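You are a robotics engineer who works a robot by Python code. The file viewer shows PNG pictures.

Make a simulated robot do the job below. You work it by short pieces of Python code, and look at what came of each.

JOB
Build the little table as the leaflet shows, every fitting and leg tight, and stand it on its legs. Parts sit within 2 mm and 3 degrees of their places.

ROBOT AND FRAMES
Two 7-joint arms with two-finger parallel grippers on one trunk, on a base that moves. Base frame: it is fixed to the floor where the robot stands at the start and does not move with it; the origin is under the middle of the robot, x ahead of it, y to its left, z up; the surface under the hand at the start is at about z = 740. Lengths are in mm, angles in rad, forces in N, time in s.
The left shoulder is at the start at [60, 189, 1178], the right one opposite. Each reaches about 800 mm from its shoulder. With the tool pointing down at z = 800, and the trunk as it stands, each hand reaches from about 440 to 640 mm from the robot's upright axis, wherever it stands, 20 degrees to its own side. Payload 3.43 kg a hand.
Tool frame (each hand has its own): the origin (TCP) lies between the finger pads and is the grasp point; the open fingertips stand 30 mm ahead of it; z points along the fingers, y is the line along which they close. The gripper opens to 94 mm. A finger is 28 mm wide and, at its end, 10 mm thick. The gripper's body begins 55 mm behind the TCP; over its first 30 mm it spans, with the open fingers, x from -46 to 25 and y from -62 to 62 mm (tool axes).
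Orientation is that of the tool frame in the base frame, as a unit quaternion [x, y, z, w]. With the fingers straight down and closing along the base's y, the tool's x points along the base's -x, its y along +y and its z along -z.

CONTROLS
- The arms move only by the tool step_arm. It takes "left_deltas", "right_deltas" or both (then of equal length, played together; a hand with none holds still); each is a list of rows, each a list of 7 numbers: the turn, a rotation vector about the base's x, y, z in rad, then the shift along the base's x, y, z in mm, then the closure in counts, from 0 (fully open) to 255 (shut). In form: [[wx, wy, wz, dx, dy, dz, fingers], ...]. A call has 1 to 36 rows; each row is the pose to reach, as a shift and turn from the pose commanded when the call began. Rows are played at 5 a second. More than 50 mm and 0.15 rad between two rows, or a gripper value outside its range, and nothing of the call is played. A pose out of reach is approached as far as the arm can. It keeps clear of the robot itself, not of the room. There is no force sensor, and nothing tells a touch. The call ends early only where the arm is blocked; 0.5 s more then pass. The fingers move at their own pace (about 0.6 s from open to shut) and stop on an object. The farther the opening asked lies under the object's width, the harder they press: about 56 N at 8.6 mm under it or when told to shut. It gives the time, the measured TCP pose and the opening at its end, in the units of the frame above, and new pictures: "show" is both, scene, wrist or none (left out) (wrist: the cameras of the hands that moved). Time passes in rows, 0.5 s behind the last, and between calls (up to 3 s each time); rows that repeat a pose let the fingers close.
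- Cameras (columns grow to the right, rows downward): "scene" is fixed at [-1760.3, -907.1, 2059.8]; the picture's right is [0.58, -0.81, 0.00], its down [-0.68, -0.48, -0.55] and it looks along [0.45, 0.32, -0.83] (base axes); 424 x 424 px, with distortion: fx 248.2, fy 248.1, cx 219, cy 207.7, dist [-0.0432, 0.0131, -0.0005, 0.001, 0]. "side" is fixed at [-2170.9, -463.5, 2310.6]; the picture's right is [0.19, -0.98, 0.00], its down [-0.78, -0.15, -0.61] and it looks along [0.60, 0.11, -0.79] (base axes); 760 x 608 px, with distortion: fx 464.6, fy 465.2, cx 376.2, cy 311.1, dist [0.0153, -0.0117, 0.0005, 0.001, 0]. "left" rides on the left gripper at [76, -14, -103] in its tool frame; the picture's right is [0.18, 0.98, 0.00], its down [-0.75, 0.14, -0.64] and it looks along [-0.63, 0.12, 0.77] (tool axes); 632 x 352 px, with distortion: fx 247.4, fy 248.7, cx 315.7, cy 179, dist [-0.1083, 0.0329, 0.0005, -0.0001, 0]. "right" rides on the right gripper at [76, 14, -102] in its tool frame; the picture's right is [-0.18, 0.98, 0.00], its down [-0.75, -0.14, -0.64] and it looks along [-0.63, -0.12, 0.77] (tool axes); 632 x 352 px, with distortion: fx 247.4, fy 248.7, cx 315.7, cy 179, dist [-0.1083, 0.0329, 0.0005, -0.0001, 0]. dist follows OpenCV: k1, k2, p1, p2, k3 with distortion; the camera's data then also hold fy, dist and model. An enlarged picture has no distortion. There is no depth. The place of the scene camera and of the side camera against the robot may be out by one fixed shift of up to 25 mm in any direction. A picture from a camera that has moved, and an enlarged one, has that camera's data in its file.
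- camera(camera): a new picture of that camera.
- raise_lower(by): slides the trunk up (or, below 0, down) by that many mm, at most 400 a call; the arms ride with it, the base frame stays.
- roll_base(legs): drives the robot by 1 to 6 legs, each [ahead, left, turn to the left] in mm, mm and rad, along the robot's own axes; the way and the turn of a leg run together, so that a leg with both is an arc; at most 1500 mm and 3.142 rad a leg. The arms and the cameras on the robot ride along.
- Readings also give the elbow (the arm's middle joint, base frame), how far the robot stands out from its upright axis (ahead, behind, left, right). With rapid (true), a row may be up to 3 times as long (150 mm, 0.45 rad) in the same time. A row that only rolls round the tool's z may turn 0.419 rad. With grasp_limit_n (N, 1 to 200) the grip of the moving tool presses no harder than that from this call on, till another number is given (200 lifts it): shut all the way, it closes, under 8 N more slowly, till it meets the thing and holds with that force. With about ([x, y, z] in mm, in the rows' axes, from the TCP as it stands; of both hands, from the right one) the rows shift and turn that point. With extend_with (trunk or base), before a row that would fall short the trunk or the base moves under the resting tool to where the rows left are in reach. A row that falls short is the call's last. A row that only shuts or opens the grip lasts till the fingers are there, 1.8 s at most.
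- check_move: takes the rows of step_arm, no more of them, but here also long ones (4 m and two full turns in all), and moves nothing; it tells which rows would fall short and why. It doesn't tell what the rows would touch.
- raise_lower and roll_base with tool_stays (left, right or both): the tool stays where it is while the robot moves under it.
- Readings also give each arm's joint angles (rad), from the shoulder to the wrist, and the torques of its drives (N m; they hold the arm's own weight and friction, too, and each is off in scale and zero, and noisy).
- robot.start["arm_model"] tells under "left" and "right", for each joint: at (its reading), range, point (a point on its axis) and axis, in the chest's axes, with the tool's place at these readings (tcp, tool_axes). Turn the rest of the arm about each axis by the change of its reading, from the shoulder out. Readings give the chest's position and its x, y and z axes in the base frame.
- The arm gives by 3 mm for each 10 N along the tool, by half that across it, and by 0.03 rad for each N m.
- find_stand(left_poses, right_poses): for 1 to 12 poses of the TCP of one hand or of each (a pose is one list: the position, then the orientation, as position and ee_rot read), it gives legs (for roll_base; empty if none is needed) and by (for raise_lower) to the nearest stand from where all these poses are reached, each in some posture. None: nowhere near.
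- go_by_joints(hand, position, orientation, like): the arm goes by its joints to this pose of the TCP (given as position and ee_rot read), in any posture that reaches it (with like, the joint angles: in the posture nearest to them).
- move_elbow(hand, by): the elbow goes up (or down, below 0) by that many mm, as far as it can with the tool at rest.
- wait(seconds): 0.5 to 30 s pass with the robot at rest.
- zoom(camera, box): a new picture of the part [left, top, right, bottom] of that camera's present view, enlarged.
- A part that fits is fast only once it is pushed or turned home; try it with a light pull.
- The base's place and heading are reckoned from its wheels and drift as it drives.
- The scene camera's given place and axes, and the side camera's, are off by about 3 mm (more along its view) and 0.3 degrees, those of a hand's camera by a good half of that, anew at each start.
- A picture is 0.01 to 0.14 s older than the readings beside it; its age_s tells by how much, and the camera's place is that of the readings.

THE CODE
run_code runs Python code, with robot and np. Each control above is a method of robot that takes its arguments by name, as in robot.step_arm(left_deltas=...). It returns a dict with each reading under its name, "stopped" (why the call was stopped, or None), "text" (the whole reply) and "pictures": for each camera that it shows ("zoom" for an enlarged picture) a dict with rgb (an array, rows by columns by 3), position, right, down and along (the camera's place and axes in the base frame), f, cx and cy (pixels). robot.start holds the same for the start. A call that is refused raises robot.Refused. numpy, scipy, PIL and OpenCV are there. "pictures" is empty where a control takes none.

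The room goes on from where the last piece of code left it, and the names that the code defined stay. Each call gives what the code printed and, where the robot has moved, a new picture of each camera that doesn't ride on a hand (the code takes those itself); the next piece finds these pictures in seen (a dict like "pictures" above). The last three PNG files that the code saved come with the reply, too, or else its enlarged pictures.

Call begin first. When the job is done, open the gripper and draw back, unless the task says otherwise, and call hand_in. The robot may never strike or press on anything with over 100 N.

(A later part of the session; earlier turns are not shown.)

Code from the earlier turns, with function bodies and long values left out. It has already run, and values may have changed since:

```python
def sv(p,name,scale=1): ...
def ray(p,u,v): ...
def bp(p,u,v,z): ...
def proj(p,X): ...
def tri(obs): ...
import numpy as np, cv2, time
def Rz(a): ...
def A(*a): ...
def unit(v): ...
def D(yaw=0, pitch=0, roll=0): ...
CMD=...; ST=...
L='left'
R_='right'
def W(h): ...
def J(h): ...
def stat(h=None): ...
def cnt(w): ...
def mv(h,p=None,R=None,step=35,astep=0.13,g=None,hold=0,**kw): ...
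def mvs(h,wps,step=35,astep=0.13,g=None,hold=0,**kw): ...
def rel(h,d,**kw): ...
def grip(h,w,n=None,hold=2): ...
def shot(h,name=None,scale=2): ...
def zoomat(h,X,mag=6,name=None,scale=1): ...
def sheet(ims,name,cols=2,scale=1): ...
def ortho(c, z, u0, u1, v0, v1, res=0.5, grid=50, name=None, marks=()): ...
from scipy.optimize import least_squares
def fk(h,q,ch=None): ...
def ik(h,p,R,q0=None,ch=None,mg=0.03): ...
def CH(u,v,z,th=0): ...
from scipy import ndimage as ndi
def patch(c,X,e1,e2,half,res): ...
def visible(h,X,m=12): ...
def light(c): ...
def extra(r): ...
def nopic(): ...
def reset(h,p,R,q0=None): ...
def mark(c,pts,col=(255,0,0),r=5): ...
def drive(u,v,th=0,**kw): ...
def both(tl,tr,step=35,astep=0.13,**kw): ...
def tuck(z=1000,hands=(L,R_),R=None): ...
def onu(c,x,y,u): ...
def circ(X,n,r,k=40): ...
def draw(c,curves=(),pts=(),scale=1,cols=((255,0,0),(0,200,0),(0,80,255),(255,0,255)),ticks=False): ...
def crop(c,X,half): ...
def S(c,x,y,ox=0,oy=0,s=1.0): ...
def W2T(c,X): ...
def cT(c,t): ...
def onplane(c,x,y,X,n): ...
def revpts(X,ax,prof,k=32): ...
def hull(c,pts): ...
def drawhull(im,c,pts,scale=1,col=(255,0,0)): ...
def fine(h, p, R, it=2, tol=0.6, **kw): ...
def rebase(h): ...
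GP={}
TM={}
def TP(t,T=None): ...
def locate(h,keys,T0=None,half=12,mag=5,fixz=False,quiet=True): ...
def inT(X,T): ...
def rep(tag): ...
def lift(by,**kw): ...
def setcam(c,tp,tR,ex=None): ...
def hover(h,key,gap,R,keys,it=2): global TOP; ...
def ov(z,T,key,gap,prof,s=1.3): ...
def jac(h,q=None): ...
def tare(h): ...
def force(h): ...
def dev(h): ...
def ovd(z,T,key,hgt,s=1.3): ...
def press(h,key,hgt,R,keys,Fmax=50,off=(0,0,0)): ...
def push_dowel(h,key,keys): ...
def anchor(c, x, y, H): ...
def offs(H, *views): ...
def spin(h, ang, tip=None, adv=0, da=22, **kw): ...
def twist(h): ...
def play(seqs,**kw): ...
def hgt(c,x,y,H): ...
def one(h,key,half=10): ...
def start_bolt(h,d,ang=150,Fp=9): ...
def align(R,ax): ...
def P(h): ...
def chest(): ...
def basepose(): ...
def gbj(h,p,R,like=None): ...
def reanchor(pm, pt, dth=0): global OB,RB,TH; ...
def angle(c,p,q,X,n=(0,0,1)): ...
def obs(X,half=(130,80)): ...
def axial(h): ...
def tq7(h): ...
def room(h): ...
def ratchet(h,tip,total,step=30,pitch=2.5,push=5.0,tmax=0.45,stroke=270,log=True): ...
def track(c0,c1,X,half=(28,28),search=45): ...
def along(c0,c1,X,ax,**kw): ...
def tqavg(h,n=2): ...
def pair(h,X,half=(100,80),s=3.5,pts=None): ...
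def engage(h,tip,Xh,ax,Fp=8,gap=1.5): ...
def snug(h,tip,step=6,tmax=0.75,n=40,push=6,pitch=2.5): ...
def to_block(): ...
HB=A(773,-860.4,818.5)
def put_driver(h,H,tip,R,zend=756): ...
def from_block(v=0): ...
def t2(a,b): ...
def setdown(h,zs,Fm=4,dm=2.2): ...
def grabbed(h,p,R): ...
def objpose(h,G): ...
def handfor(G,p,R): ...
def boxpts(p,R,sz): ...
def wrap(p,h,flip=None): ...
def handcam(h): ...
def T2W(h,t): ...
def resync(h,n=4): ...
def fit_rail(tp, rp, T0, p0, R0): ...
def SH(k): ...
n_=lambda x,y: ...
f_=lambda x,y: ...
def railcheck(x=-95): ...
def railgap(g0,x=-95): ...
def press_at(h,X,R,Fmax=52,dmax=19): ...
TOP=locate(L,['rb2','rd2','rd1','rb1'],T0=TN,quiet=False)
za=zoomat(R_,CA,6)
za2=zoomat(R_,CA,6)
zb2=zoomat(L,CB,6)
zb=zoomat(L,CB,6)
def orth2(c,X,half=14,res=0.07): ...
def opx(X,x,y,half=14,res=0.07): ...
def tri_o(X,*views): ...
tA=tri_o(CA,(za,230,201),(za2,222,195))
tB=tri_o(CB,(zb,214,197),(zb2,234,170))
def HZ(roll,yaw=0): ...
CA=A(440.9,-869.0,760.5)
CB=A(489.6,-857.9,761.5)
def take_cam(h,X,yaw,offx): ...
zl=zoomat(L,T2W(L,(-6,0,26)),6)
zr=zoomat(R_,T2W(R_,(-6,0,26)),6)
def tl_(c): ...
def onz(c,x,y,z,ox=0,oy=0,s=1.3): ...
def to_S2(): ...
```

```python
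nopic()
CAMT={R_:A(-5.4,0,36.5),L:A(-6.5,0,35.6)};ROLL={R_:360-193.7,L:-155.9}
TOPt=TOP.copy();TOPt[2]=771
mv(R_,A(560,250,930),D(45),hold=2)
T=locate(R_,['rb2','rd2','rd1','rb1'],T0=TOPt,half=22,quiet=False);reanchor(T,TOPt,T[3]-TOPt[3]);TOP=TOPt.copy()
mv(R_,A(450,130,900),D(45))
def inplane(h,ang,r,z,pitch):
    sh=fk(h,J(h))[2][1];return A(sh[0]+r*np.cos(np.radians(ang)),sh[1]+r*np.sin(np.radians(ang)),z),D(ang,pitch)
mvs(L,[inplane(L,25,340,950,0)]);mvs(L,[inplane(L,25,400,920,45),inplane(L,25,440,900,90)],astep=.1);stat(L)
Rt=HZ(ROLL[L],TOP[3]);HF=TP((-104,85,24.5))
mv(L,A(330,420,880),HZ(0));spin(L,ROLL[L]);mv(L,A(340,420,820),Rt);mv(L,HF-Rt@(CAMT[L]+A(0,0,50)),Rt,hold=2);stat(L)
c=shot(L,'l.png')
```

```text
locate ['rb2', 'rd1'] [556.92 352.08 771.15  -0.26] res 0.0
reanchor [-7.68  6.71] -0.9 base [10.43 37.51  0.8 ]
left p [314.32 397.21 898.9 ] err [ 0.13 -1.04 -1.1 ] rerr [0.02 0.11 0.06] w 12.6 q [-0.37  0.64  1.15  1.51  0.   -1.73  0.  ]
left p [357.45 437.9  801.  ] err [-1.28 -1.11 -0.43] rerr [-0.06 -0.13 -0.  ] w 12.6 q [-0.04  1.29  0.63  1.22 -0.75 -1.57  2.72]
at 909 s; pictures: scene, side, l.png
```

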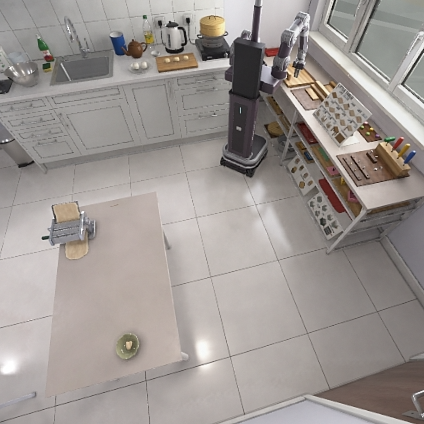

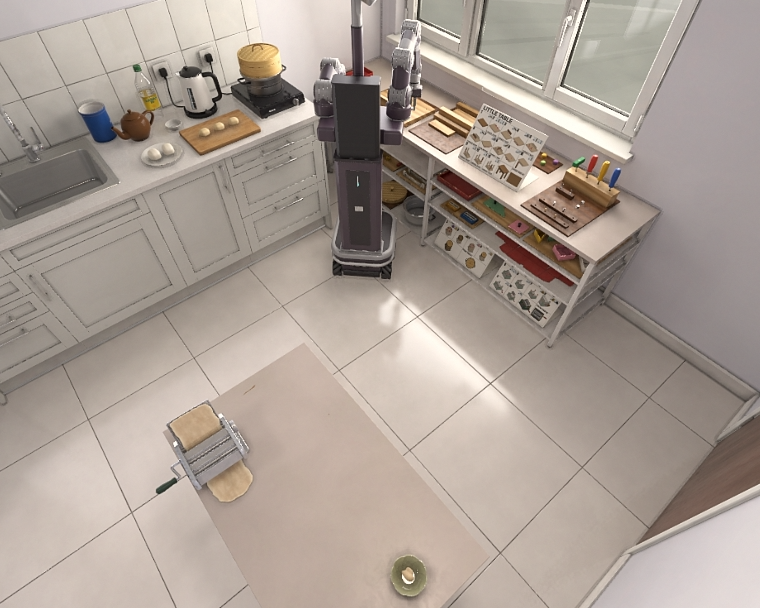

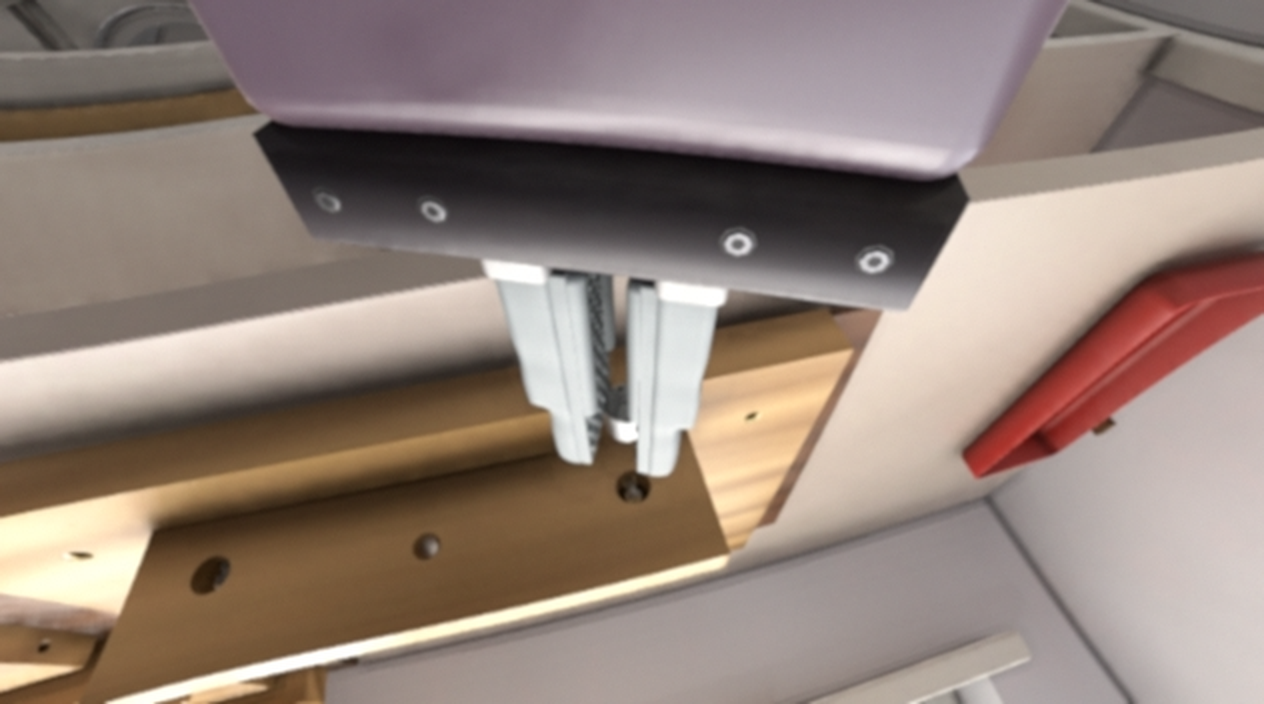

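```python
nopic()
lib19=r'''
def basis(n):
    n=unit(n);e1=unit(np.cross(n,[1,0,0]) if abs(n[0])<0.7 else np.cross(n,[0,0,1]));return e1,np.cross(n,e1)
def findcircle(c,X,n,r,search=8,dr=0.12,sign=0):
    e1,e2=basis(n);res=0.1;half=r*1.2+search+1;im,ok,s=patch(c,X,e1,e2,half,res)
    g=cv2.GaussianBlur(np.log(im.astype(np.float32)+12),(0,0),1.3);gx=cv2.Sobel(g,cv2.CV_32F,1,0);gy=cv2.Sobel(g,cv2.CV_32F,0,1)
    okk=ndi.binary_erosion(ok,iterations=6)[...,None];gx*=okk;gy*=okk
    th=np.linspace(0,2*np.pi,90,endpoint=False);cs,sn=np.cos(th),np.sin(th)
    def score(x,y,rr):
        x=np.atleast_1d(x);y=np.atleast_1d(y)
        px=((x[:,None]+rr*cs-s[0])/res).astype(np.float32);py=((y[:,None]+rr*sn-s[0])/res).astype(np.float32)
        a=cv2.remap(gx,px,py,cv2.INTER_LINEAR);b=cv2.remap(gy,px,py,cv2.INTER_LINEAR)
        d=a*cs[None,:,None]+b*sn[None,:,None];t=-a*sn[None,:,None]+b*cs[None,:,None]
        d=np.abs(d).mean(2) if sign==0 else (sign*d).mean(2)
        return np.sqrt(np.clip(d-np.abs(t).mean(2),0,None)).mean(1)
    gr=np.arange(-search,search+.01,0.2);xx,yy=[a.ravel() for a in np.meshgrid(gr,gr)];best=None
    for rr in r*(1+np.arange(-dr,dr+1e-6,0.15/r)):
        sc=score(xx,yy,rr);i=sc.argmax()
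        if best is None or sc[i]>best[0]: best=(sc[i],xx[i],yy[i],rr)
    from scipy.optimize import minimize
    o=minimize(lambda v:-score(v[0],v[1],v[2])[0],best[1:],method='Nelder-Mead',options=dict(xatol=.005,fatol=1e-5,initial_simplex=A(best[1:])+np.vstack([np.zeros(3),np.eye(3)*.12])))
    return A(X)+o.x[0]*e1+o.x[1]*e2,2*o.x[2],-o.fun
FM={'n':(A(-104,-85,24.5),15),'c':(A(-104,0,30),9.5),'f':(A(-104,85,24.5),15)}
def locface(h,keys,T0=None,show=True,search=8,fixyaw=False):
    T0=A(TOP if T0 is None else T0);ob=[];ims=[];n=Rz(T0[3])[:,0]
    for k in keys:
        X=TP(FM[k][0],T0)
        if not visible(h,X): continue
        z=zoomat(h,X,6);Xc,d,q=findcircle(z,X,n,FM[k][1]/2,search,dr=0.06 if k!='c' else 0.25);ob.append((k,z,proj(z,Xc),d));print(k,(Xc-X).round(2),round(d,2),round(q,2))
        ims.append(draw(crop(z,Xc,90),[circ(Xc,n,d/2)],scale=2.5))
    def f(T): return np.r_[np.concatenate([proj(z,TP(FM[k][0],T))-px for k,z,px,d in ob]),(T[3]-T0[3])*(50 if fixyaw else 3),(T[:3]-T0[:3])*.05]
    s=least_squares(f,T0);print('locface',s.x,s.fun[:-3].round(1))
    if show: sheet(ims,'z1.png',3)
    return s.x
'''
exec(lib19);open('lib.py','a').write(lib19)
T=locface(L,'ncf')
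```

```text
n [-0.04  3.7   1.95] 14.62 0.79
c [-0.03  2.8   2.43] 10.72 0.52
f [-0.02  1.65  1.98] 14.5 0.83
locface [551.66 360.7  772.1    0.63] [ 0.2  1.3 -0.5 -2.4  0.3  1.1 -0. ]
at 909 s; pictures: z1.png
```

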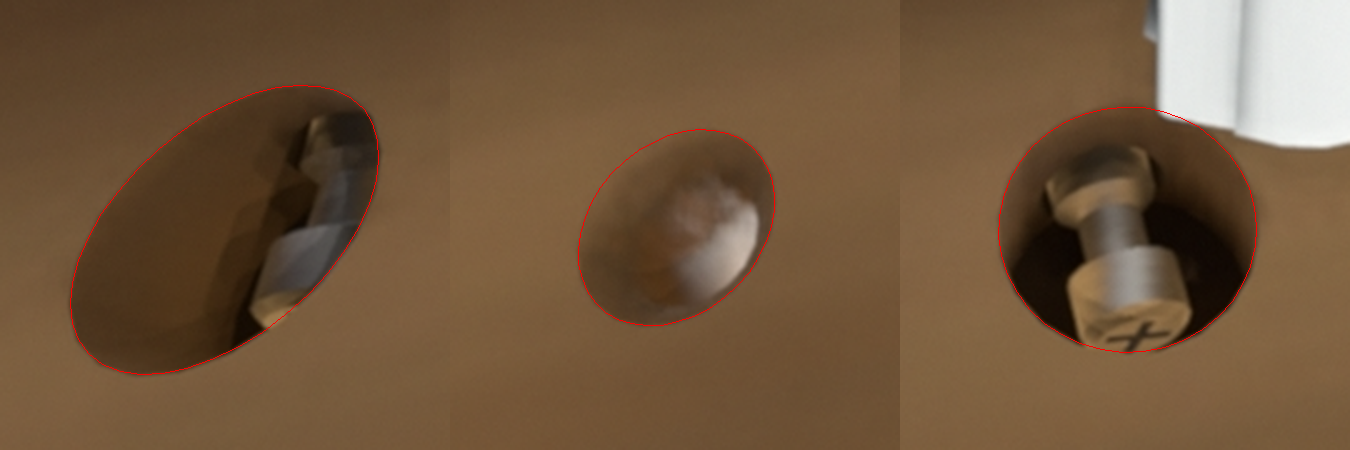

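```python
nopic()
FM['c']=(A(-104,0,30.4),10.8);FM['n']=(A(-104,-85,24.5),14.8);FM['f']=(A(-104,85,24.5),14.8)
TOP=T.copy()
def camerr(h,key,T): return inT(T2W(h,CAMT[h]),T)-FM[key][0]
def approach(h,key,keys,gap,it=2):
    global TOP
    for i in range(it):
        e=camerr(h,key,TOP)-A(-gap,0,0);rel(h,-Rz(TOP[3])@e,step=10,hold=2)
        TOP=locface(h,keys,show=False,search=3,fixyaw=True);e=camerr(h,key,TOP);print('cam at',e)
        if np.hypot(e[1],e[2])<0.3: break
approach(L,'f','nc',3,3)
z0=zoomat(L,T2W(L,CAMT[L]),6)
tare(L);ax=Rz(TOP[3])[:,0]
for i in range(6):
    rel(L,ax*1.5,hold=1);a=axial(L);print(i,a,force(L),dev(L))
    if a[0]>5: break
T=locface(L,'nc',show=False,search=4,fixyaw=True);print('cam at',camerr(L,'f',T),T-TOP)
z1=zoomat(L,T2W(L,CAMT[L]),6);sheet([z0,z1],'z1.png',2,1.2)
```

```text
n [ 0.03 -2.7  -0.86] 14.92 0.87
c [ 0.02 -2.04 -0.73] 10.92 0.52
locface [550.62 359.13 771.9    0.63] [ 0.1  0.3 -0.1 -0.3 -0. ]
cam at [-1.95  1.55  0.2 ]
n [ 0.01 -0.57  0.4 ] 14.84 0.86
c [ 0.   -0.32  0.52] 10.86 0.52
locface [550.28 358.95 772.55   0.62] [ 0.1  0.4 -0.1 -0.5 -0.1]
cam at [-2.67  0.13 -0.73]
n [-0.01  1.14  0.15] 14.73 0.87
c [-0.01  0.79  0.12] 10.8 0.52
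locface [550.87 359.48 772.35   0.62] [-0. -0.  0.  0.  0.]
cam at [-3.59 -0.48  0.22]
0 (-0.16435075457266685, -0.48775815276359463) [-0.16 -0.53  0.83] [ 0.48  0.59 -1.38]
1 (1.0447964278184951, 1.1727772493288664) [ 1.02  2.55 -2.99] [-1.17  0.16 -0.58]
2 (-0.9429643303729938, 0.5921635807636656) [-0.94 -0.71  3.26] [-0.58 -0.78 -1.08]
3 (-0.5289628908449415, 0.589528386112879) [-0.51 -1.82  7.29] [-0.6   1.13 -0.38]
4 (0.871665317199959, 2.3303315182109676) [ 0.88 -0.34  3.07] [-2.34  0.49 -1.18]
5 (0.021764889901893895, 1.5217545925513816) [ 0.04 -1.66  4.44] [-1.52 -0.1  -1.58]
n [-0.    0.45  0.88] 14.72 0.85
c [-0.    0.03  1.03] 10.79 0.53
locface [551.67 359.1  772.82   0.62] [ 0.1  0.7 -0.1 -0.8 -0.1]
cam at [ 4.57 -0.04 -0.41] [ 0.81 -0.38  0.47 -0.  ]
at 916 s; pictures: scene, side, z1.png
```

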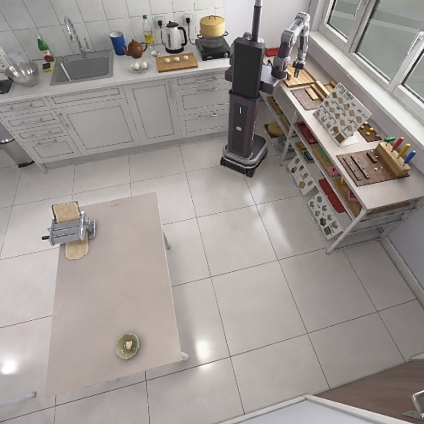

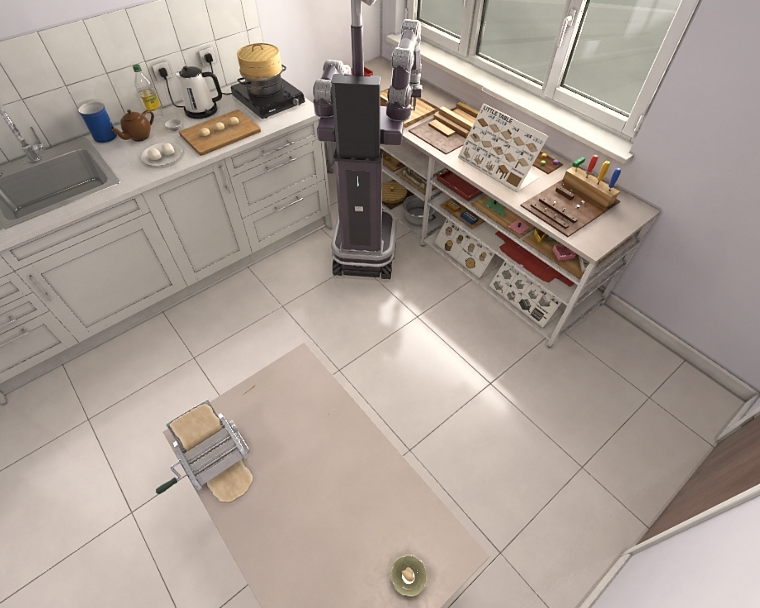

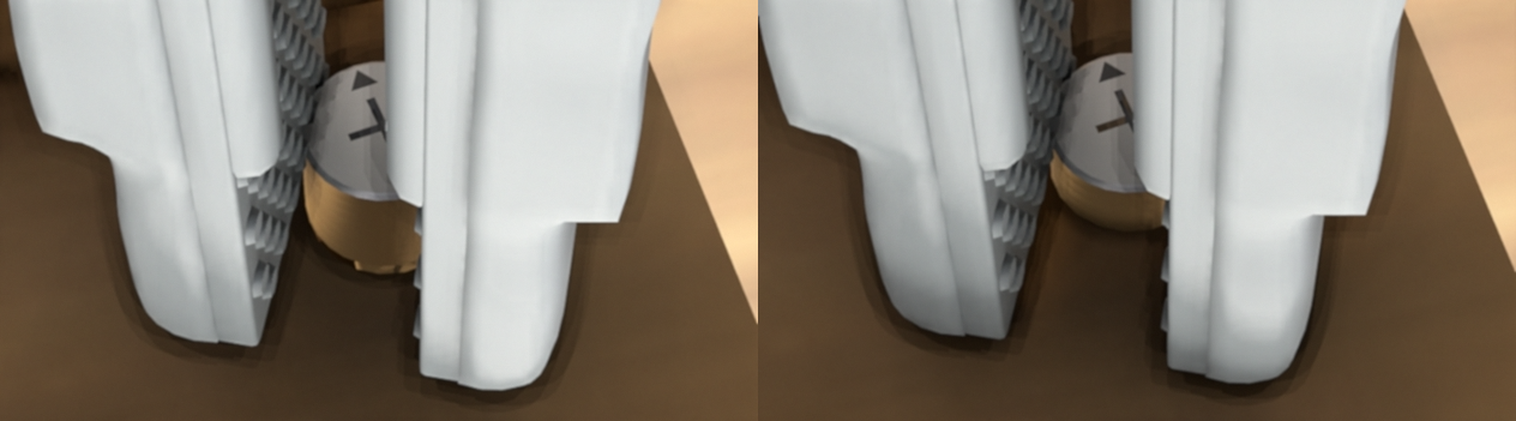

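```python
nopic()
def cam_finish(h,key,keys):
    ax=Rz(TOP[3])[:,0]
    grip(h,21,hold=3);rel(h,-ax*22,step=6,hold=2);z0=zoomat(h,TP(FM[key][0]),6)
    grip(h,0,hold=3);R=CMD[h][1];X=TP(FM[key][0])
    mv(h,X-ax*9-R@A(0,0,30),R,step=5,hold=1);tare(h)
    for i in range(9):
        rel(h,ax*1.5,hold=1);a=axial(h);print(i,np.round(a,1),round(inT(T2W(h,(0,0,30)),TOP)[0]+104,1))
        if a[0]>4.5 or a[1]>3: break
    rel(h,-ax*55,step=12,g=cnt(40),hold=2);z1=zoomat(h,X,6)
    sheet([z0,z1],'z1.png',2,1.2);return z1
rel(L,ax*1.0,hold=1);print(axial(L))
z=cam_finish(L,'f','nc');T=locface(L,'ncf',show=False);print(T-TOP)
```

```text
(1.0610903634938105, 0.7205002305577934)
0 [ 1.6 -0. ] -7.5
1 [-0.1  0.5] -6.0
2 [1.4 1.4] -4.5
3 [2.5 0.9] -3.0
4 [3.4 1.2] -1.5
5 [1.4 0.3] -0.0
6 [4.5 1.7] 1.5
n [ 0.01 -0.66 -1.09] 14.78 0.79
c [ 0.01 -0.59 -1.19] 10.81 0.52
f [ 0.01 -0.68 -1.88] 14.79 1.01
locface [550.34 359.51 771.18   1.01] [ 0.6 -0.5 -1.8 -0.9  1.2  1.5  1.1]
[-0.52  0.04 -1.17  0.38]
at 926 s; pictures: scene, side, z1.png
```

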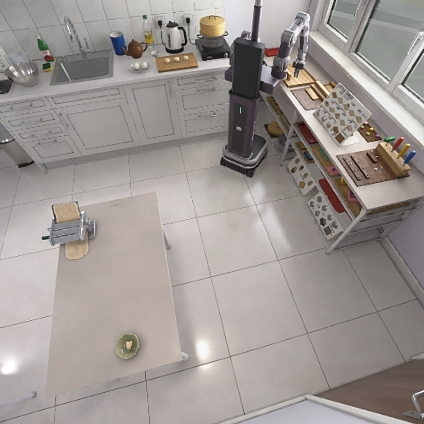

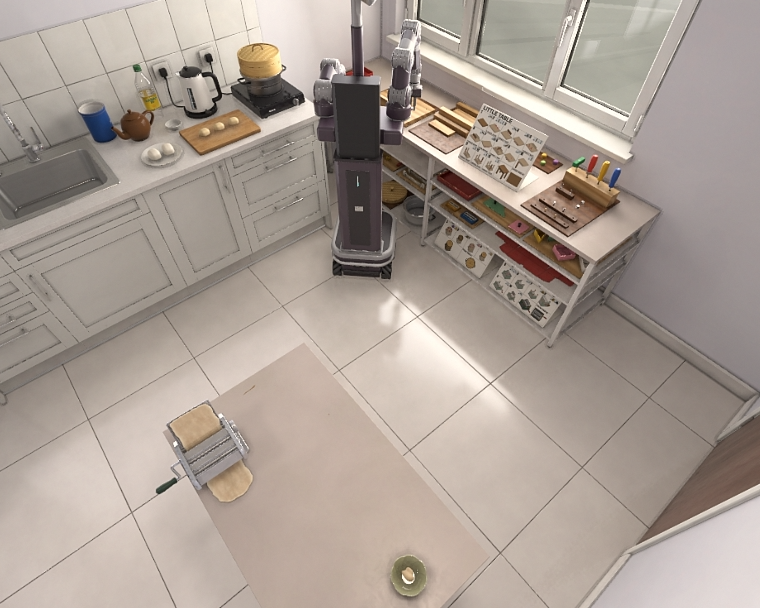

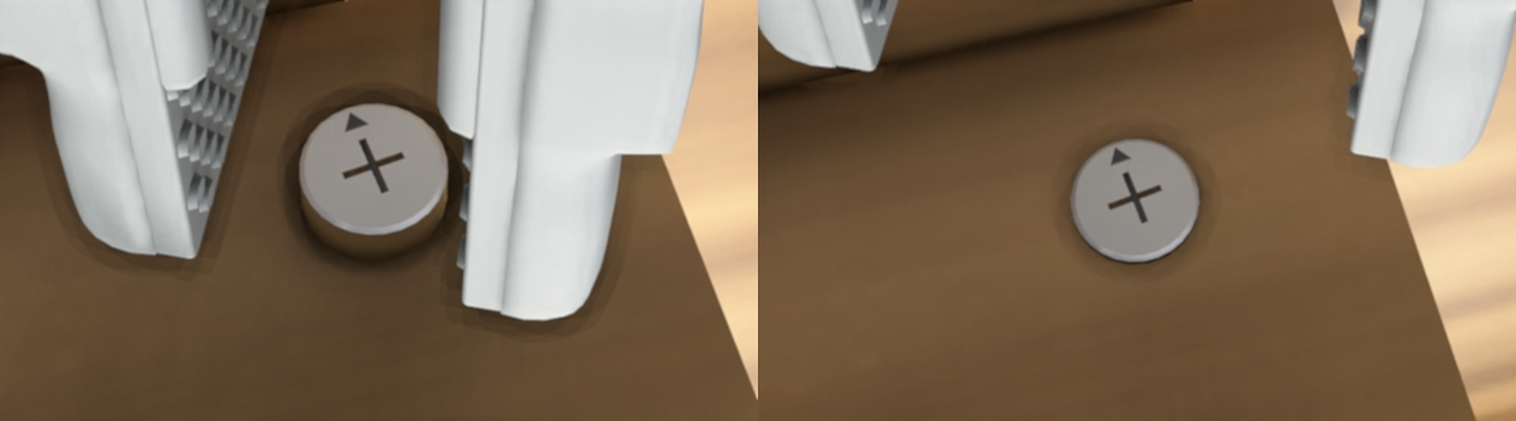

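```python
nopic()
TOP=A(550.3,359.5,771.5,0.65)
mvs(L,[(A(330,450,880),None)]);spin(L,-ROLL[L]);mv(L,*inplane(L,40,450,930,90));mvs(L,[inplane(L,40,420,950,45),inplane(L,40,360,980,0)],astep=.1)
mvs(R_,[inplane(R_,60,340,950,0)]);mvs(R_,[inplane(R_,60,400,930,45),inplane(R_,60,440,920,90)],astep=.1);stat(R_)
mv(R_,A(350,270,890),HZ(0));spin(R_,ROLL[R_]);Rt=HZ(ROLL[R_],TOP[3]);HN=TP(FM['n'][0])
mv(R_,A(340,275,820),Rt);mv(R_,HN-Rt@(CAMT[R_]+A(0,0,50)),Rt,hold=2);stat()
TOP=locface(R_,'ncf')
```

```text
right p [406.32 331.94 919.1 ] err [ 0.99  0.94 -0.9 ] rerr [0.11 0.01 0.19] w 12.2 q [-0.25  0.45  1.36  1.38  0.01 -1.63  0.  ]
left p [188.86 444.38 979.5 ] err [-1.35  0.77 -0.5 ] rerr [-0.08  0.09  0.06] w 40.1 q [-0.1   0.26  0.42  1.81  0.    0.65 -0.01]
right p [359.91 273.96 800.5 ] err [-0.86  0.33 -0.75] rerr [-0.06 -0.01  0.12] w 12.2 q [-0.87  1.13  1.19  0.62  1.65 -1.59  2.71]
base [10.43 37.51  0.8 ] chest z 1125.6 t 947.9
n [ 0.   -0.19  0.58] 14.72 1.04
c [ 0.01 -0.89  0.55] 10.8 0.75
f [ 0.01 -1.02  0.07] 14.67 1.25
locface [551.7  359.82 771.33   0.96] [-0.   0.2 -0.  -1.2  0.   1.1  0.9]
at 948 s; pictures: scene, side, z1.png
```

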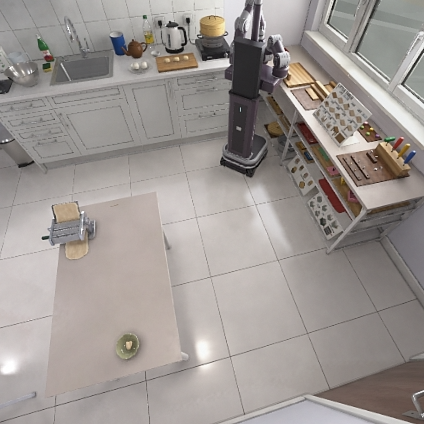

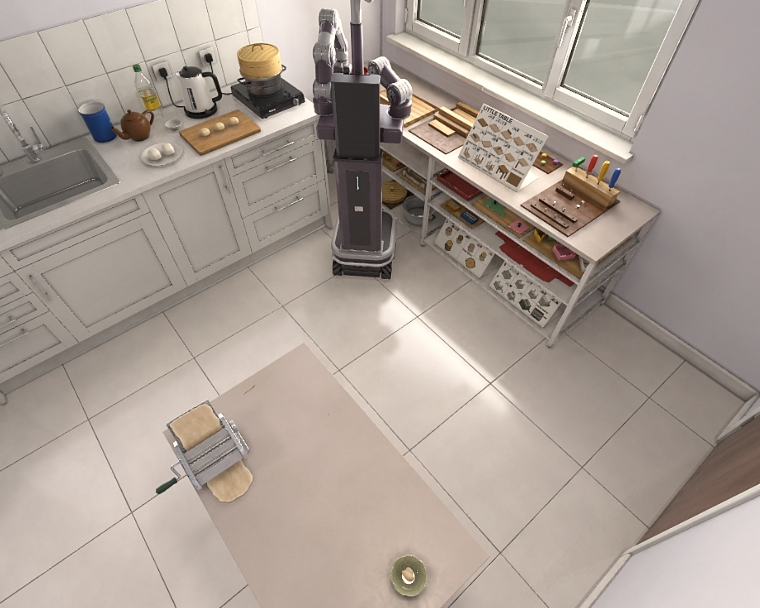

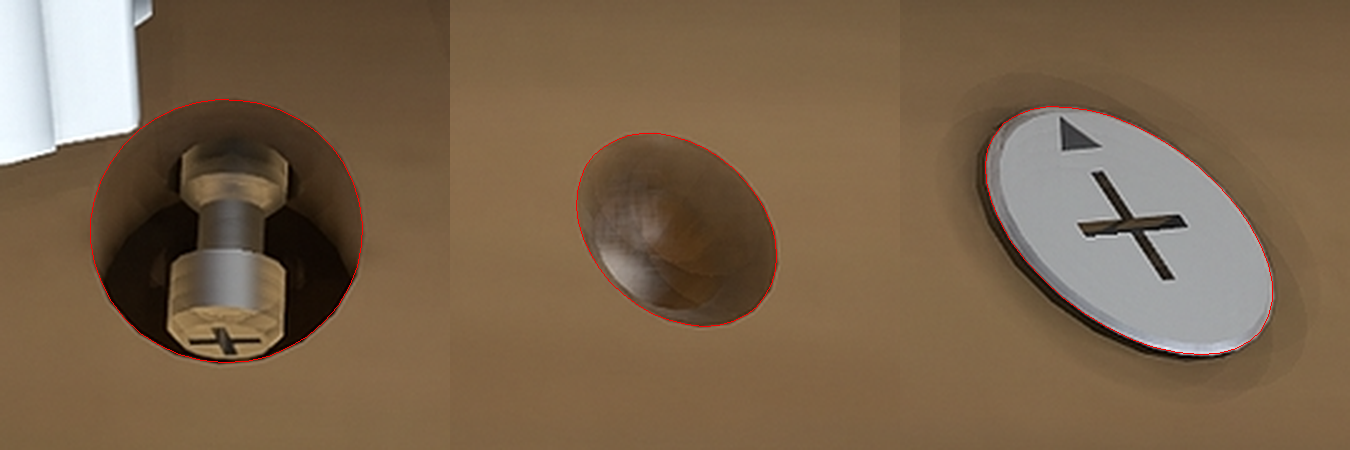

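```python
nopic()
FM['f']=(A(-104.9,85,24.5),14.7)
TOP=locface(R_,'ncf',show=False)
def cam_insert(h,key,keys):
    approach(h,key,keys,3,3);tare(h);ax=Rz(TOP[3])[:,0]
    for i in range(6):
        rel(h,ax*1.5,hold=1);a=axial(h);print(i,np.round(a,1),force(h),dev(h))
        if a[0]>5: break
    T=locface(h,keys,show=False,search=4,fixyaw=True);e=camerr(h,key,T);print('cam at',e,T-TOP)
    return e[0]>3.5 and abs(T[0]-TOP[0])<2.2
if cam_insert(R_,'n','cf'):
    rel(R_,ax*1.0,hold=1);cam_finish(R_,'n','cf')
else:
    sv(zoomat(R_,T2W(R_,CAMT[R_]),6),'z1.png',1.3)
```

```text
n [ 0.   -0.01 -0.02] 14.88 1.06
c [ 0.   -0.04  0.19] 10.88 0.73
f [ 0.01 -0.72  0.23] 14.65 1.25
locface [552.18 359.42 771.27   0.71] [ 0.5  0.1 -1.  -0.5  0.5  0.5 -0.7]
c [-0.02  1.3  -1.46] 11.03 0.73
f [-0.03  2.04 -1.42] 14.91 1.22
locface [550.93 359.97 770.53   0.71] [ 0.   0.4 -0.  -0.4 -0. ]
cam at [-1.76 -0.66  0.76]
c [-0.    0.1   0.16] 10.89 0.73
f [ 0.   -0.19  0.17] 14.73 1.23
locface [551.39 360.34 770.44   0.71] [-0. -0.  0.  0.  0.]
cam at [-3.47 -0.35  0.06]
c [-0.    0.04  0.11] 10.92 0.74
f [ 0.   -0.24  0.12] 14.72 1.22
locface [551.84 360.65 770.31   0.71] [-0. -0.  0.  0.  0.]
cam at [-3.45 -0.3   0.13]
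0 [ 0.4 -1. ] [ 0.39 -2.23  3.52] [ 1.03  0.66 -0.5 ]
1 [-1.1  0.5] [-1.11  0.14  0.47] [-0.48  0.5   0.5 ]
2 [-0.5  0.1] [-0.52  1.01 -0.82] [-0.07  0.49 -0.3 ]
3 [2.3 1.1] [ 2.29 -0.19 -0.48] [-1.08  0.1   0.6 ]
4 [1.8 0.5] [ 1.76  2.02 -4.  ] [-0.48 -0.55  0.3 ]
5 [3.1 1.4] [ 3.06  2.38 -3.3 ] [-1.36 -1.09 -0.2 ]
c [ 0.   -0.04  0.08] 10.9 0.74
f [ 0.   -0.04  0.03] 14.79 1.22
locface [551.87 360.63 770.34   0.71] [-0.  -0.2  0.   0.2  0. ]
cam at [ 5.54 -0.33  0.25] [ 0.03 -0.02  0.04  0.  ]
0 [0.3 1.1] -7.5
1 [2.1 0.6] -6.0
2 [4.2 0.4] -4.5
3 [3.4 0.1] -3.0
4 [2.4 0.8] -1.5
5 [6.5 2. ] -0.0
at 964 s; pictures: scene, side, z1.png
```

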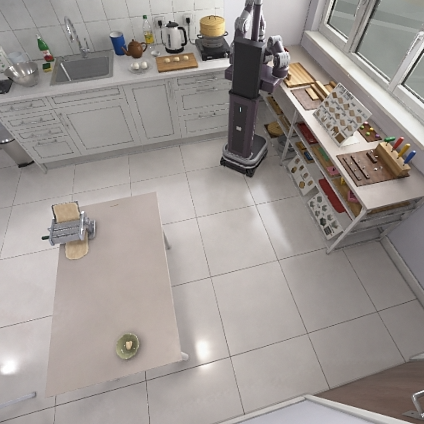

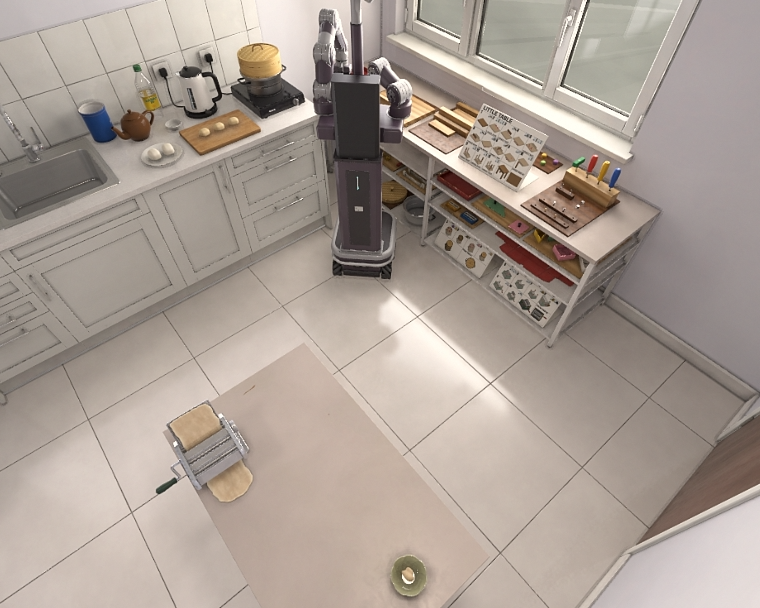

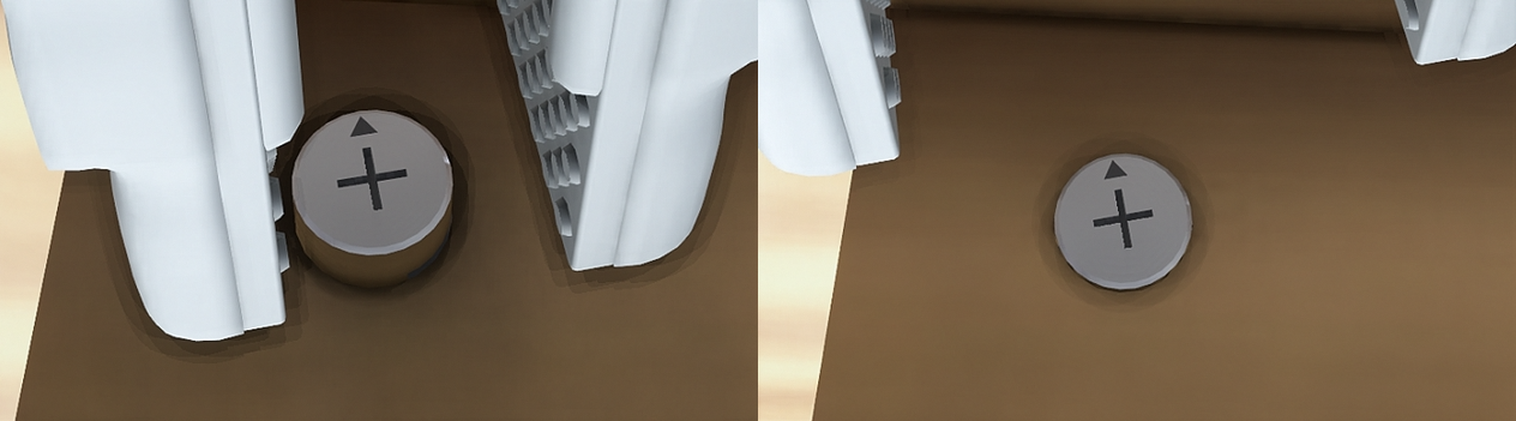

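```python
nopic()
TOP=A(551.5,360,771,0.7);TOPt=TOP.copy()
def unlevel(h,ang):
    mv(h,A(CMD[h][0][0]-20,CMD[h][0][1],890))
    x=CMD[h][1][:,0];r=np.degrees(J(h)[6])*(1 if h==L else -1)
    spin(h,r)
    mv(h,*inplane(h,ang,445,930,90));mvs(h,[inplane(h,ang,420,950,45),inplane(h,ang,360,980,0)],astep=.1)
unlevel(R_,55);stat(R_)
def leave_S2():
    drive(0,-10,np.pi/4);drive(0,-10,0)
tuck(950);lift(1258-ST['chest position'][2]);tuck(1080);leave_S2();to_block()
def handle_axis(h,X,col):
    planes=[];tops=[];ims=[]
    for p,R in ((X+A(-38,0,56),D(0)),(X+A(0,35,56),D(-90))):
        mv(h,p,R,g=cnt(94),hold=2);z=zoomat(h,X-A(0,0,45),2.6);im=z['rgb'].astype(float)
        r,g,b=im[...,0],im[...,1],im[...,2]
        m=(r>1.9*g)&(r>1.9*b)&(r>50) if col=='red' else (b>1.5*r)&(b>1.25*g)&(b>40)
        m=ndi.binary_opening(m,iterations=2);lab,k=ndi.label(m);u,v=proj(z,X-A(0,0,40))
        cs=ndi.center_of_mass(m,lab,range(1,k+1));sz=ndi.sum(m,lab,range(1,k+1));i=np.argmin([np.hypot(c[1]-u,c[0]-v)+(1e3 if s<2000 else 0) for c,s in zip(cs,sz)])+1
        m=lab==i;mf=ndi.binary_fill_holes(m);wl,wk=ndi.label(mf&~m);j=np.argmax(ndi.sum(mf&~m,wl,range(1,wk+1)))+1;cy,cx=ndi.center_of_mass(wl==j);tops.append((z,cx,cy))
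        ys=np.nonzero(mf.any(1))[0];ys=ys[int(len(ys)*.3):int(len(ys)*.85)];xs=[np.nonzero(mf[y])[0][[0,-1]].mean() for y in ys];k1,k0=np.polyfit(ys,xs,1)
        planes.append(np.cross(ray(z,k1*ys[0]+k0,ys[0])[1],ray(z,k1*ys[-1]+k0,ys[-1])[1]));ims.append(z)
    t,res=tri(tops);ax=unit(np.cross(*planes));ax*=-np.sign(ax[2]);print('top',t,res,'lean',np.degrees(ax[:2]))
    sheet([draw(z,[circ(t,ax,10),np.array([t,t+ax*110])]) for z in ims],'z1.png',2);return t,ax
mvs(L,[(A(500,-900,1080),D(-45)),(A(700,-862,1050),D(0))])
t,ax=handle_axis(L,A(773,-860,945),'red')
```

```text
right p [394.54 243.9  980.3 ] err [2.89 0.59 0.3 ] rerr [-0.15 -0.17 -0.26] w 39.9 q [-0.16  0.34  0.3   1.9  -0.    0.61  0.01]
Traceback (most recent call last):
  File "code100", line 27, in <module>
    t,ax=handle_axis(L,A(773,-860,945),'red')
         ~~~~~~~~~~~^^^^^^^^^^^^^^^^^^^^^^^^^
  File "code100", line 21, in handle_axis
    m=lab==i;mf=ndi.binary_fill_holes(m);wl,wk=ndi.label(mf&~m);j=np.argmax(ndi.sum(mf&~m,wl,range(1,wk+1)))+1;cy,cx=ndi.center_of_mass(wl==j);tops.append((z,cx,cy))
                                                                  ~~~~~~~~~^^^^^^^^^^^^^^^^^^^^^^^^^^^^^^^^^
ValueError: attempt to get argmax of an empty sequence
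at 1003 s; pictures: scene, side
```

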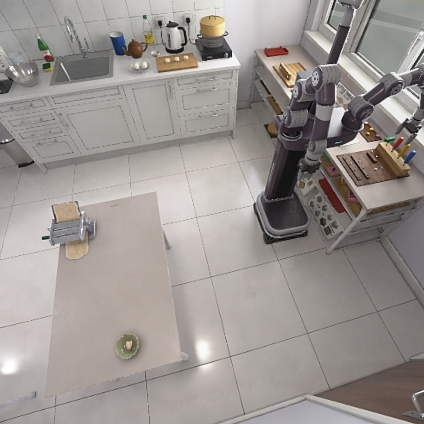

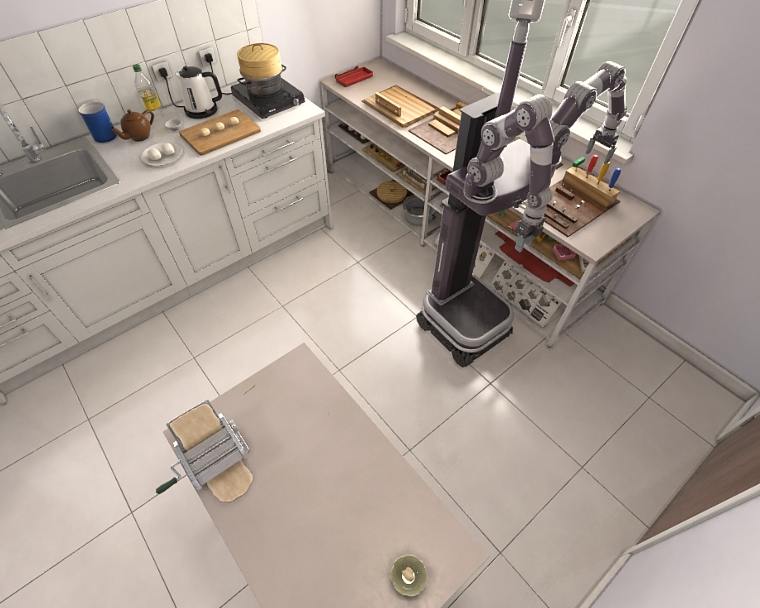

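```python
nopic()
def handle_axis(h,X,col):
    planes=[];tops=[];ims=[]
    for p,R in ((X+A(-38,0,56),D(0)),(X+A(0,35,56),D(-90))):
        mv(h,p,R,g=cnt(94),hold=2);z=zoomat(h,X-A(0,0,45),2.6);im=z['rgb'].astype(float);ims.append(z);sheet(ims,'z1.png',2)
        r,g,b=im[...,0],im[...,1],im[...,2]
        m=(r>1.5*g)&(g<1.15*b+6)&(r>70)&(r-g>55) if col=='red' else (b>1.35*r)&(b>1.15*g)&(b-r>35)
        m=ndi.binary_opening(m,iterations=2);lab,k=ndi.label(m);u,v=proj(z,X-A(0,0,40))
        cs=ndi.center_of_mass(m,lab,range(1,k+1));sz=ndi.sum(m,lab,range(1,k+1));i=np.argmin([np.hypot(c[1]-u,c[0]-v)+(1e3 if s<2000 else 0) for c,s in zip(cs,sz)])+1
        m=lab==i;mf=ndi.binary_fill_holes(m);hl=np.zeros(m.shape,np.uint8);cv2.fillConvexPoly(hl,cv2.convexHull(np.argwhere(m)[:,::-1].astype(np.int32)),1)
        w=ndi.binary_erosion(hl>0,iterations=3)&(im.min(2)>0.8*im.max(2))&(im.max(2)>150);wl,wk=ndi.label(w);j=np.argmax(ndi.sum(w,wl,range(1,wk+1)))+1;cy,cx=ndi.center_of_mass(wl==j);tops.append((z,cx,cy))
        ys=np.nonzero(mf.any(1))[0];ys=ys[int(len(ys)*.3):int(len(ys)*.85)];xs=[np.nonzero(mf[y])[0][[0,-1]].mean() for y in ys];k1,k0=np.polyfit(ys,xs,1)
        planes.append(np.cross(ray(z,k1*ys[0]+k0,ys[0])[1],ray(z,k1*ys[-1]+k0,ys[-1])[1]))
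    t,res=tri(tops);ax=unit(np.cross(*planes));ax*=-np.sign(ax[2]);print('top',t,res,'lean',np.degrees(ax[:2]))
    sheet([draw(z,[circ(t,ax,10),np.array([t,t+ax*110])]) for z in ims],'z1.png',2);return t,ax
t,ax=handle_axis(L,A(773,-860,945),'red')
```

```text
top [ 779.65 -828.91  947.86] [0.52, 0.52] lean [0.69 4.32]
at 1007 s; pictures: scene, side, z1.png
```

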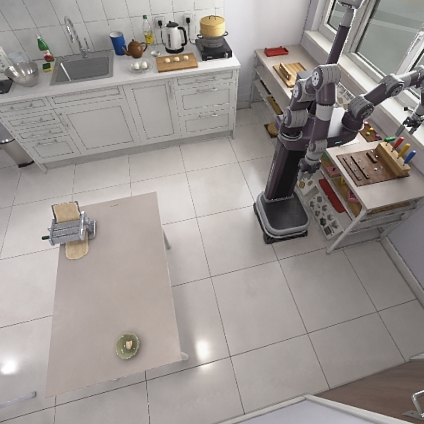

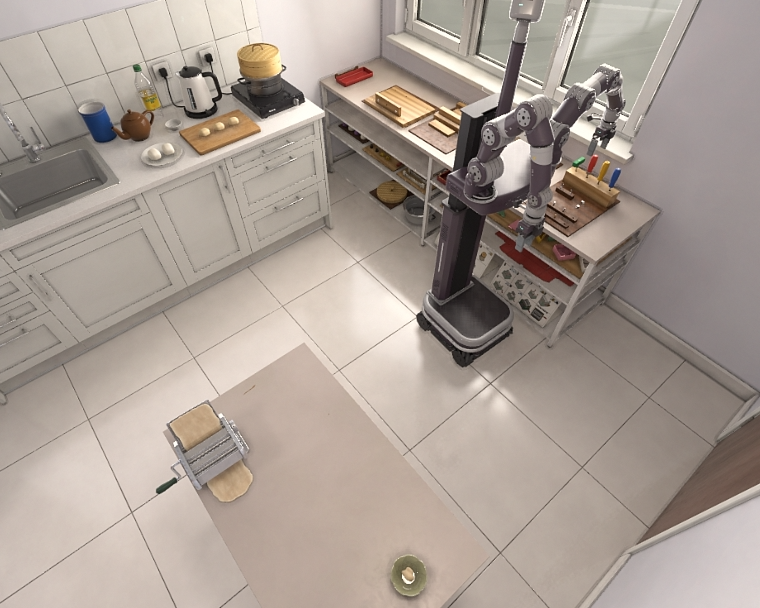

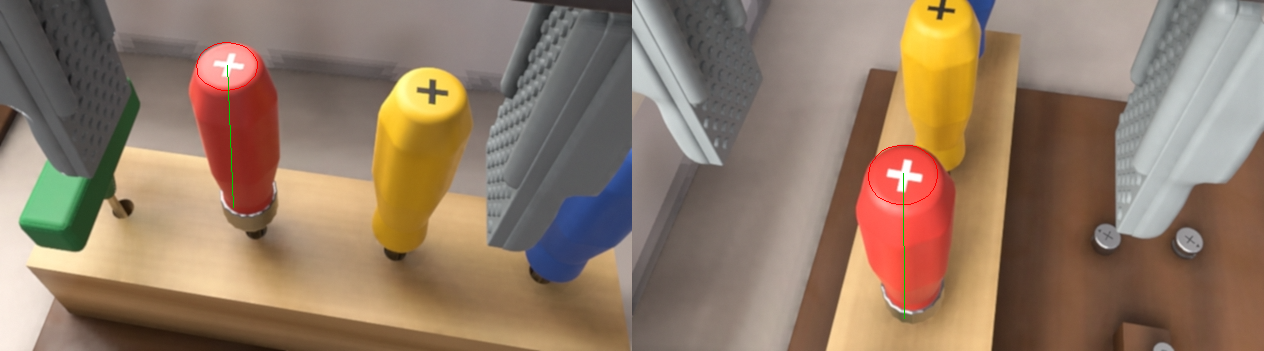

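```python
nopic()
X=A(773,-860,945);zb=zoomat(L,X-A(0,0,45),2.6)
cb_=bp(zb,913-632,291,857);print(cb_)
mv(L,t+A(-38,0,54),D(0),hold=2);za=zoomat(L,t-A(0,0,60),4)
mv(L,t+A(0,35,54),D(-90),hold=2);zb=zoomat(L,t-A(0,0,60),4)
sheet([draw(z,[circ(t,(0,0,1),10),circ(t-A(0,0,90),(0,0,1),14.3)],scale=1.3) for z in (za,zb)],'z1.png',2)
```

```text
[ 778.16 -826.09  857.  ]
at 1013 s; pictures: scene, side, z1.png
```

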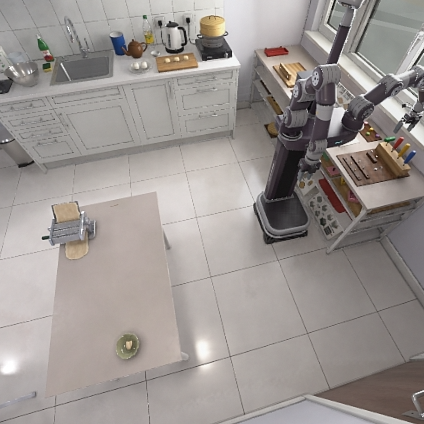

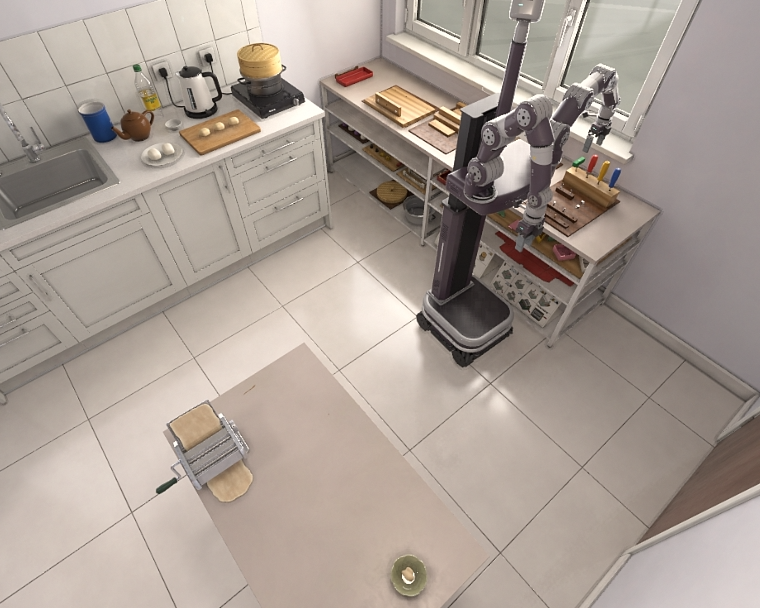

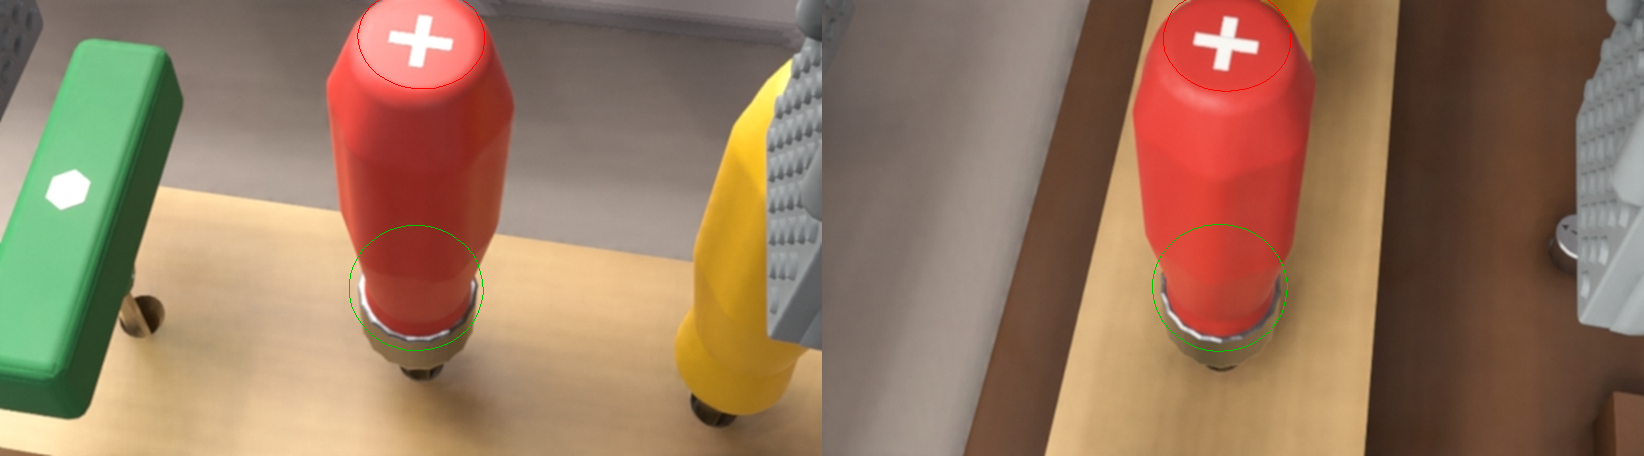

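```python
nopic()
t=tri([S(za,420,41,0,0,1.3),S(zb,1226,43,821.6,0,1.3)]);print(t);t=t[0]
def take_driver(h,t,ax=A(0,0,-1),yaw=-90):
    Rg=align(D(yaw),ax) if abs(ax[2])<0.99999 else D(yaw)
    mv(h,t-ax*45,Rg,g=cnt(48),hold=1);mv(h,t+ax*40,Rg,step=12,hold=1);tare(h)
    for s in (47,51,53,55,57):
        mv(h,t+ax*s,Rg,step=3,hold=1);a=axial(h)
        if a[0]>4.5 or a[1]>2.2: break
    print('depth',s,a);rel(h,-ax*max(a[1]-0.3,0),hold=1)
    print(grip(h,0,hold=5));mvs(h,[(CMD[h][0]-ax*20,None,6),(CMD[h][0]-ax*100,None,15)],hold=2)
take_driver(L,t);reanchor(t,HB)
z=zoomat(L,T2W(L,(0,0,135)),6);sv(dict(rgb=draw(crop(z,T2W(L,(0,0,135)),100),[],[cT(z,(0,0,137.5))],scale=3)),'z1.png');ztip=crop(z,T2W(L,(0,0,135)),100)
rel(L,(0,0,45));mv(L,A(600,-860,1080),D(-90));tuck(1080);drive(0,-800,-np.pi/2);drive(0,-800,0)
drive(0,-30,0);drive(0,-30,np.pi/4)
def find_top(h,Tt,p,R,keys=('rb2','rd2','rd1','rb1')):
    mv(h,p,R,hold=2);c=shot(h);best=None
    # coarse search on a plan view
    im=ortho(c,Tt[2],Tt[0]+30,Tt[0]+160,Tt[1]-160,Tt[1]+160,0.5,grid=0).astype(float).mean(2);dk=cv2.GaussianBlur(im,(0,0),14)-cv2.GaussianBlur(im,(0,0),3);dk=np.clip(dk,0,40)
    for du in np.arange(-40,41,1.):
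        for dv in np.arange(-50,51,1.):
            sc=0
            for k in keys:
                X=TP(TM[k][0],Tt)+A(du,dv,0);sc+=np.sqrt(dk[int((Tt[0]+160-X[0])/.5),int((Tt[1]+160-X[1])/.5)])
            if best is None or sc>best[0]: best=(sc,du,dv)
    print(best);return locate(h,keys,T0=A(Tt)+A(best[1],best[2],0,0),half=12,quiet=False)
grip(R_,94)
T=find_top(R_,TOPt,A(560,230,1000),D(45))
```

```text
(array([ 779.66, -828.75,  946.54]), [0.05, 0.05])
depth 57 (4.414739049052062, 0.9601684067202996)
26.3
reanchor [ -6.66 -31.65] 0 base [  93.62 -828.83   -1.57]
(np.float64(25.298221281347036), np.float64(-6.0), np.float64(-31.0))
locate ['rb2', 'rd2', 'rd1', 'rb1'] [546.82 331.38 771.83   0.36] res 0.06
at 1051 s; pictures: scene, side, z1.png
```

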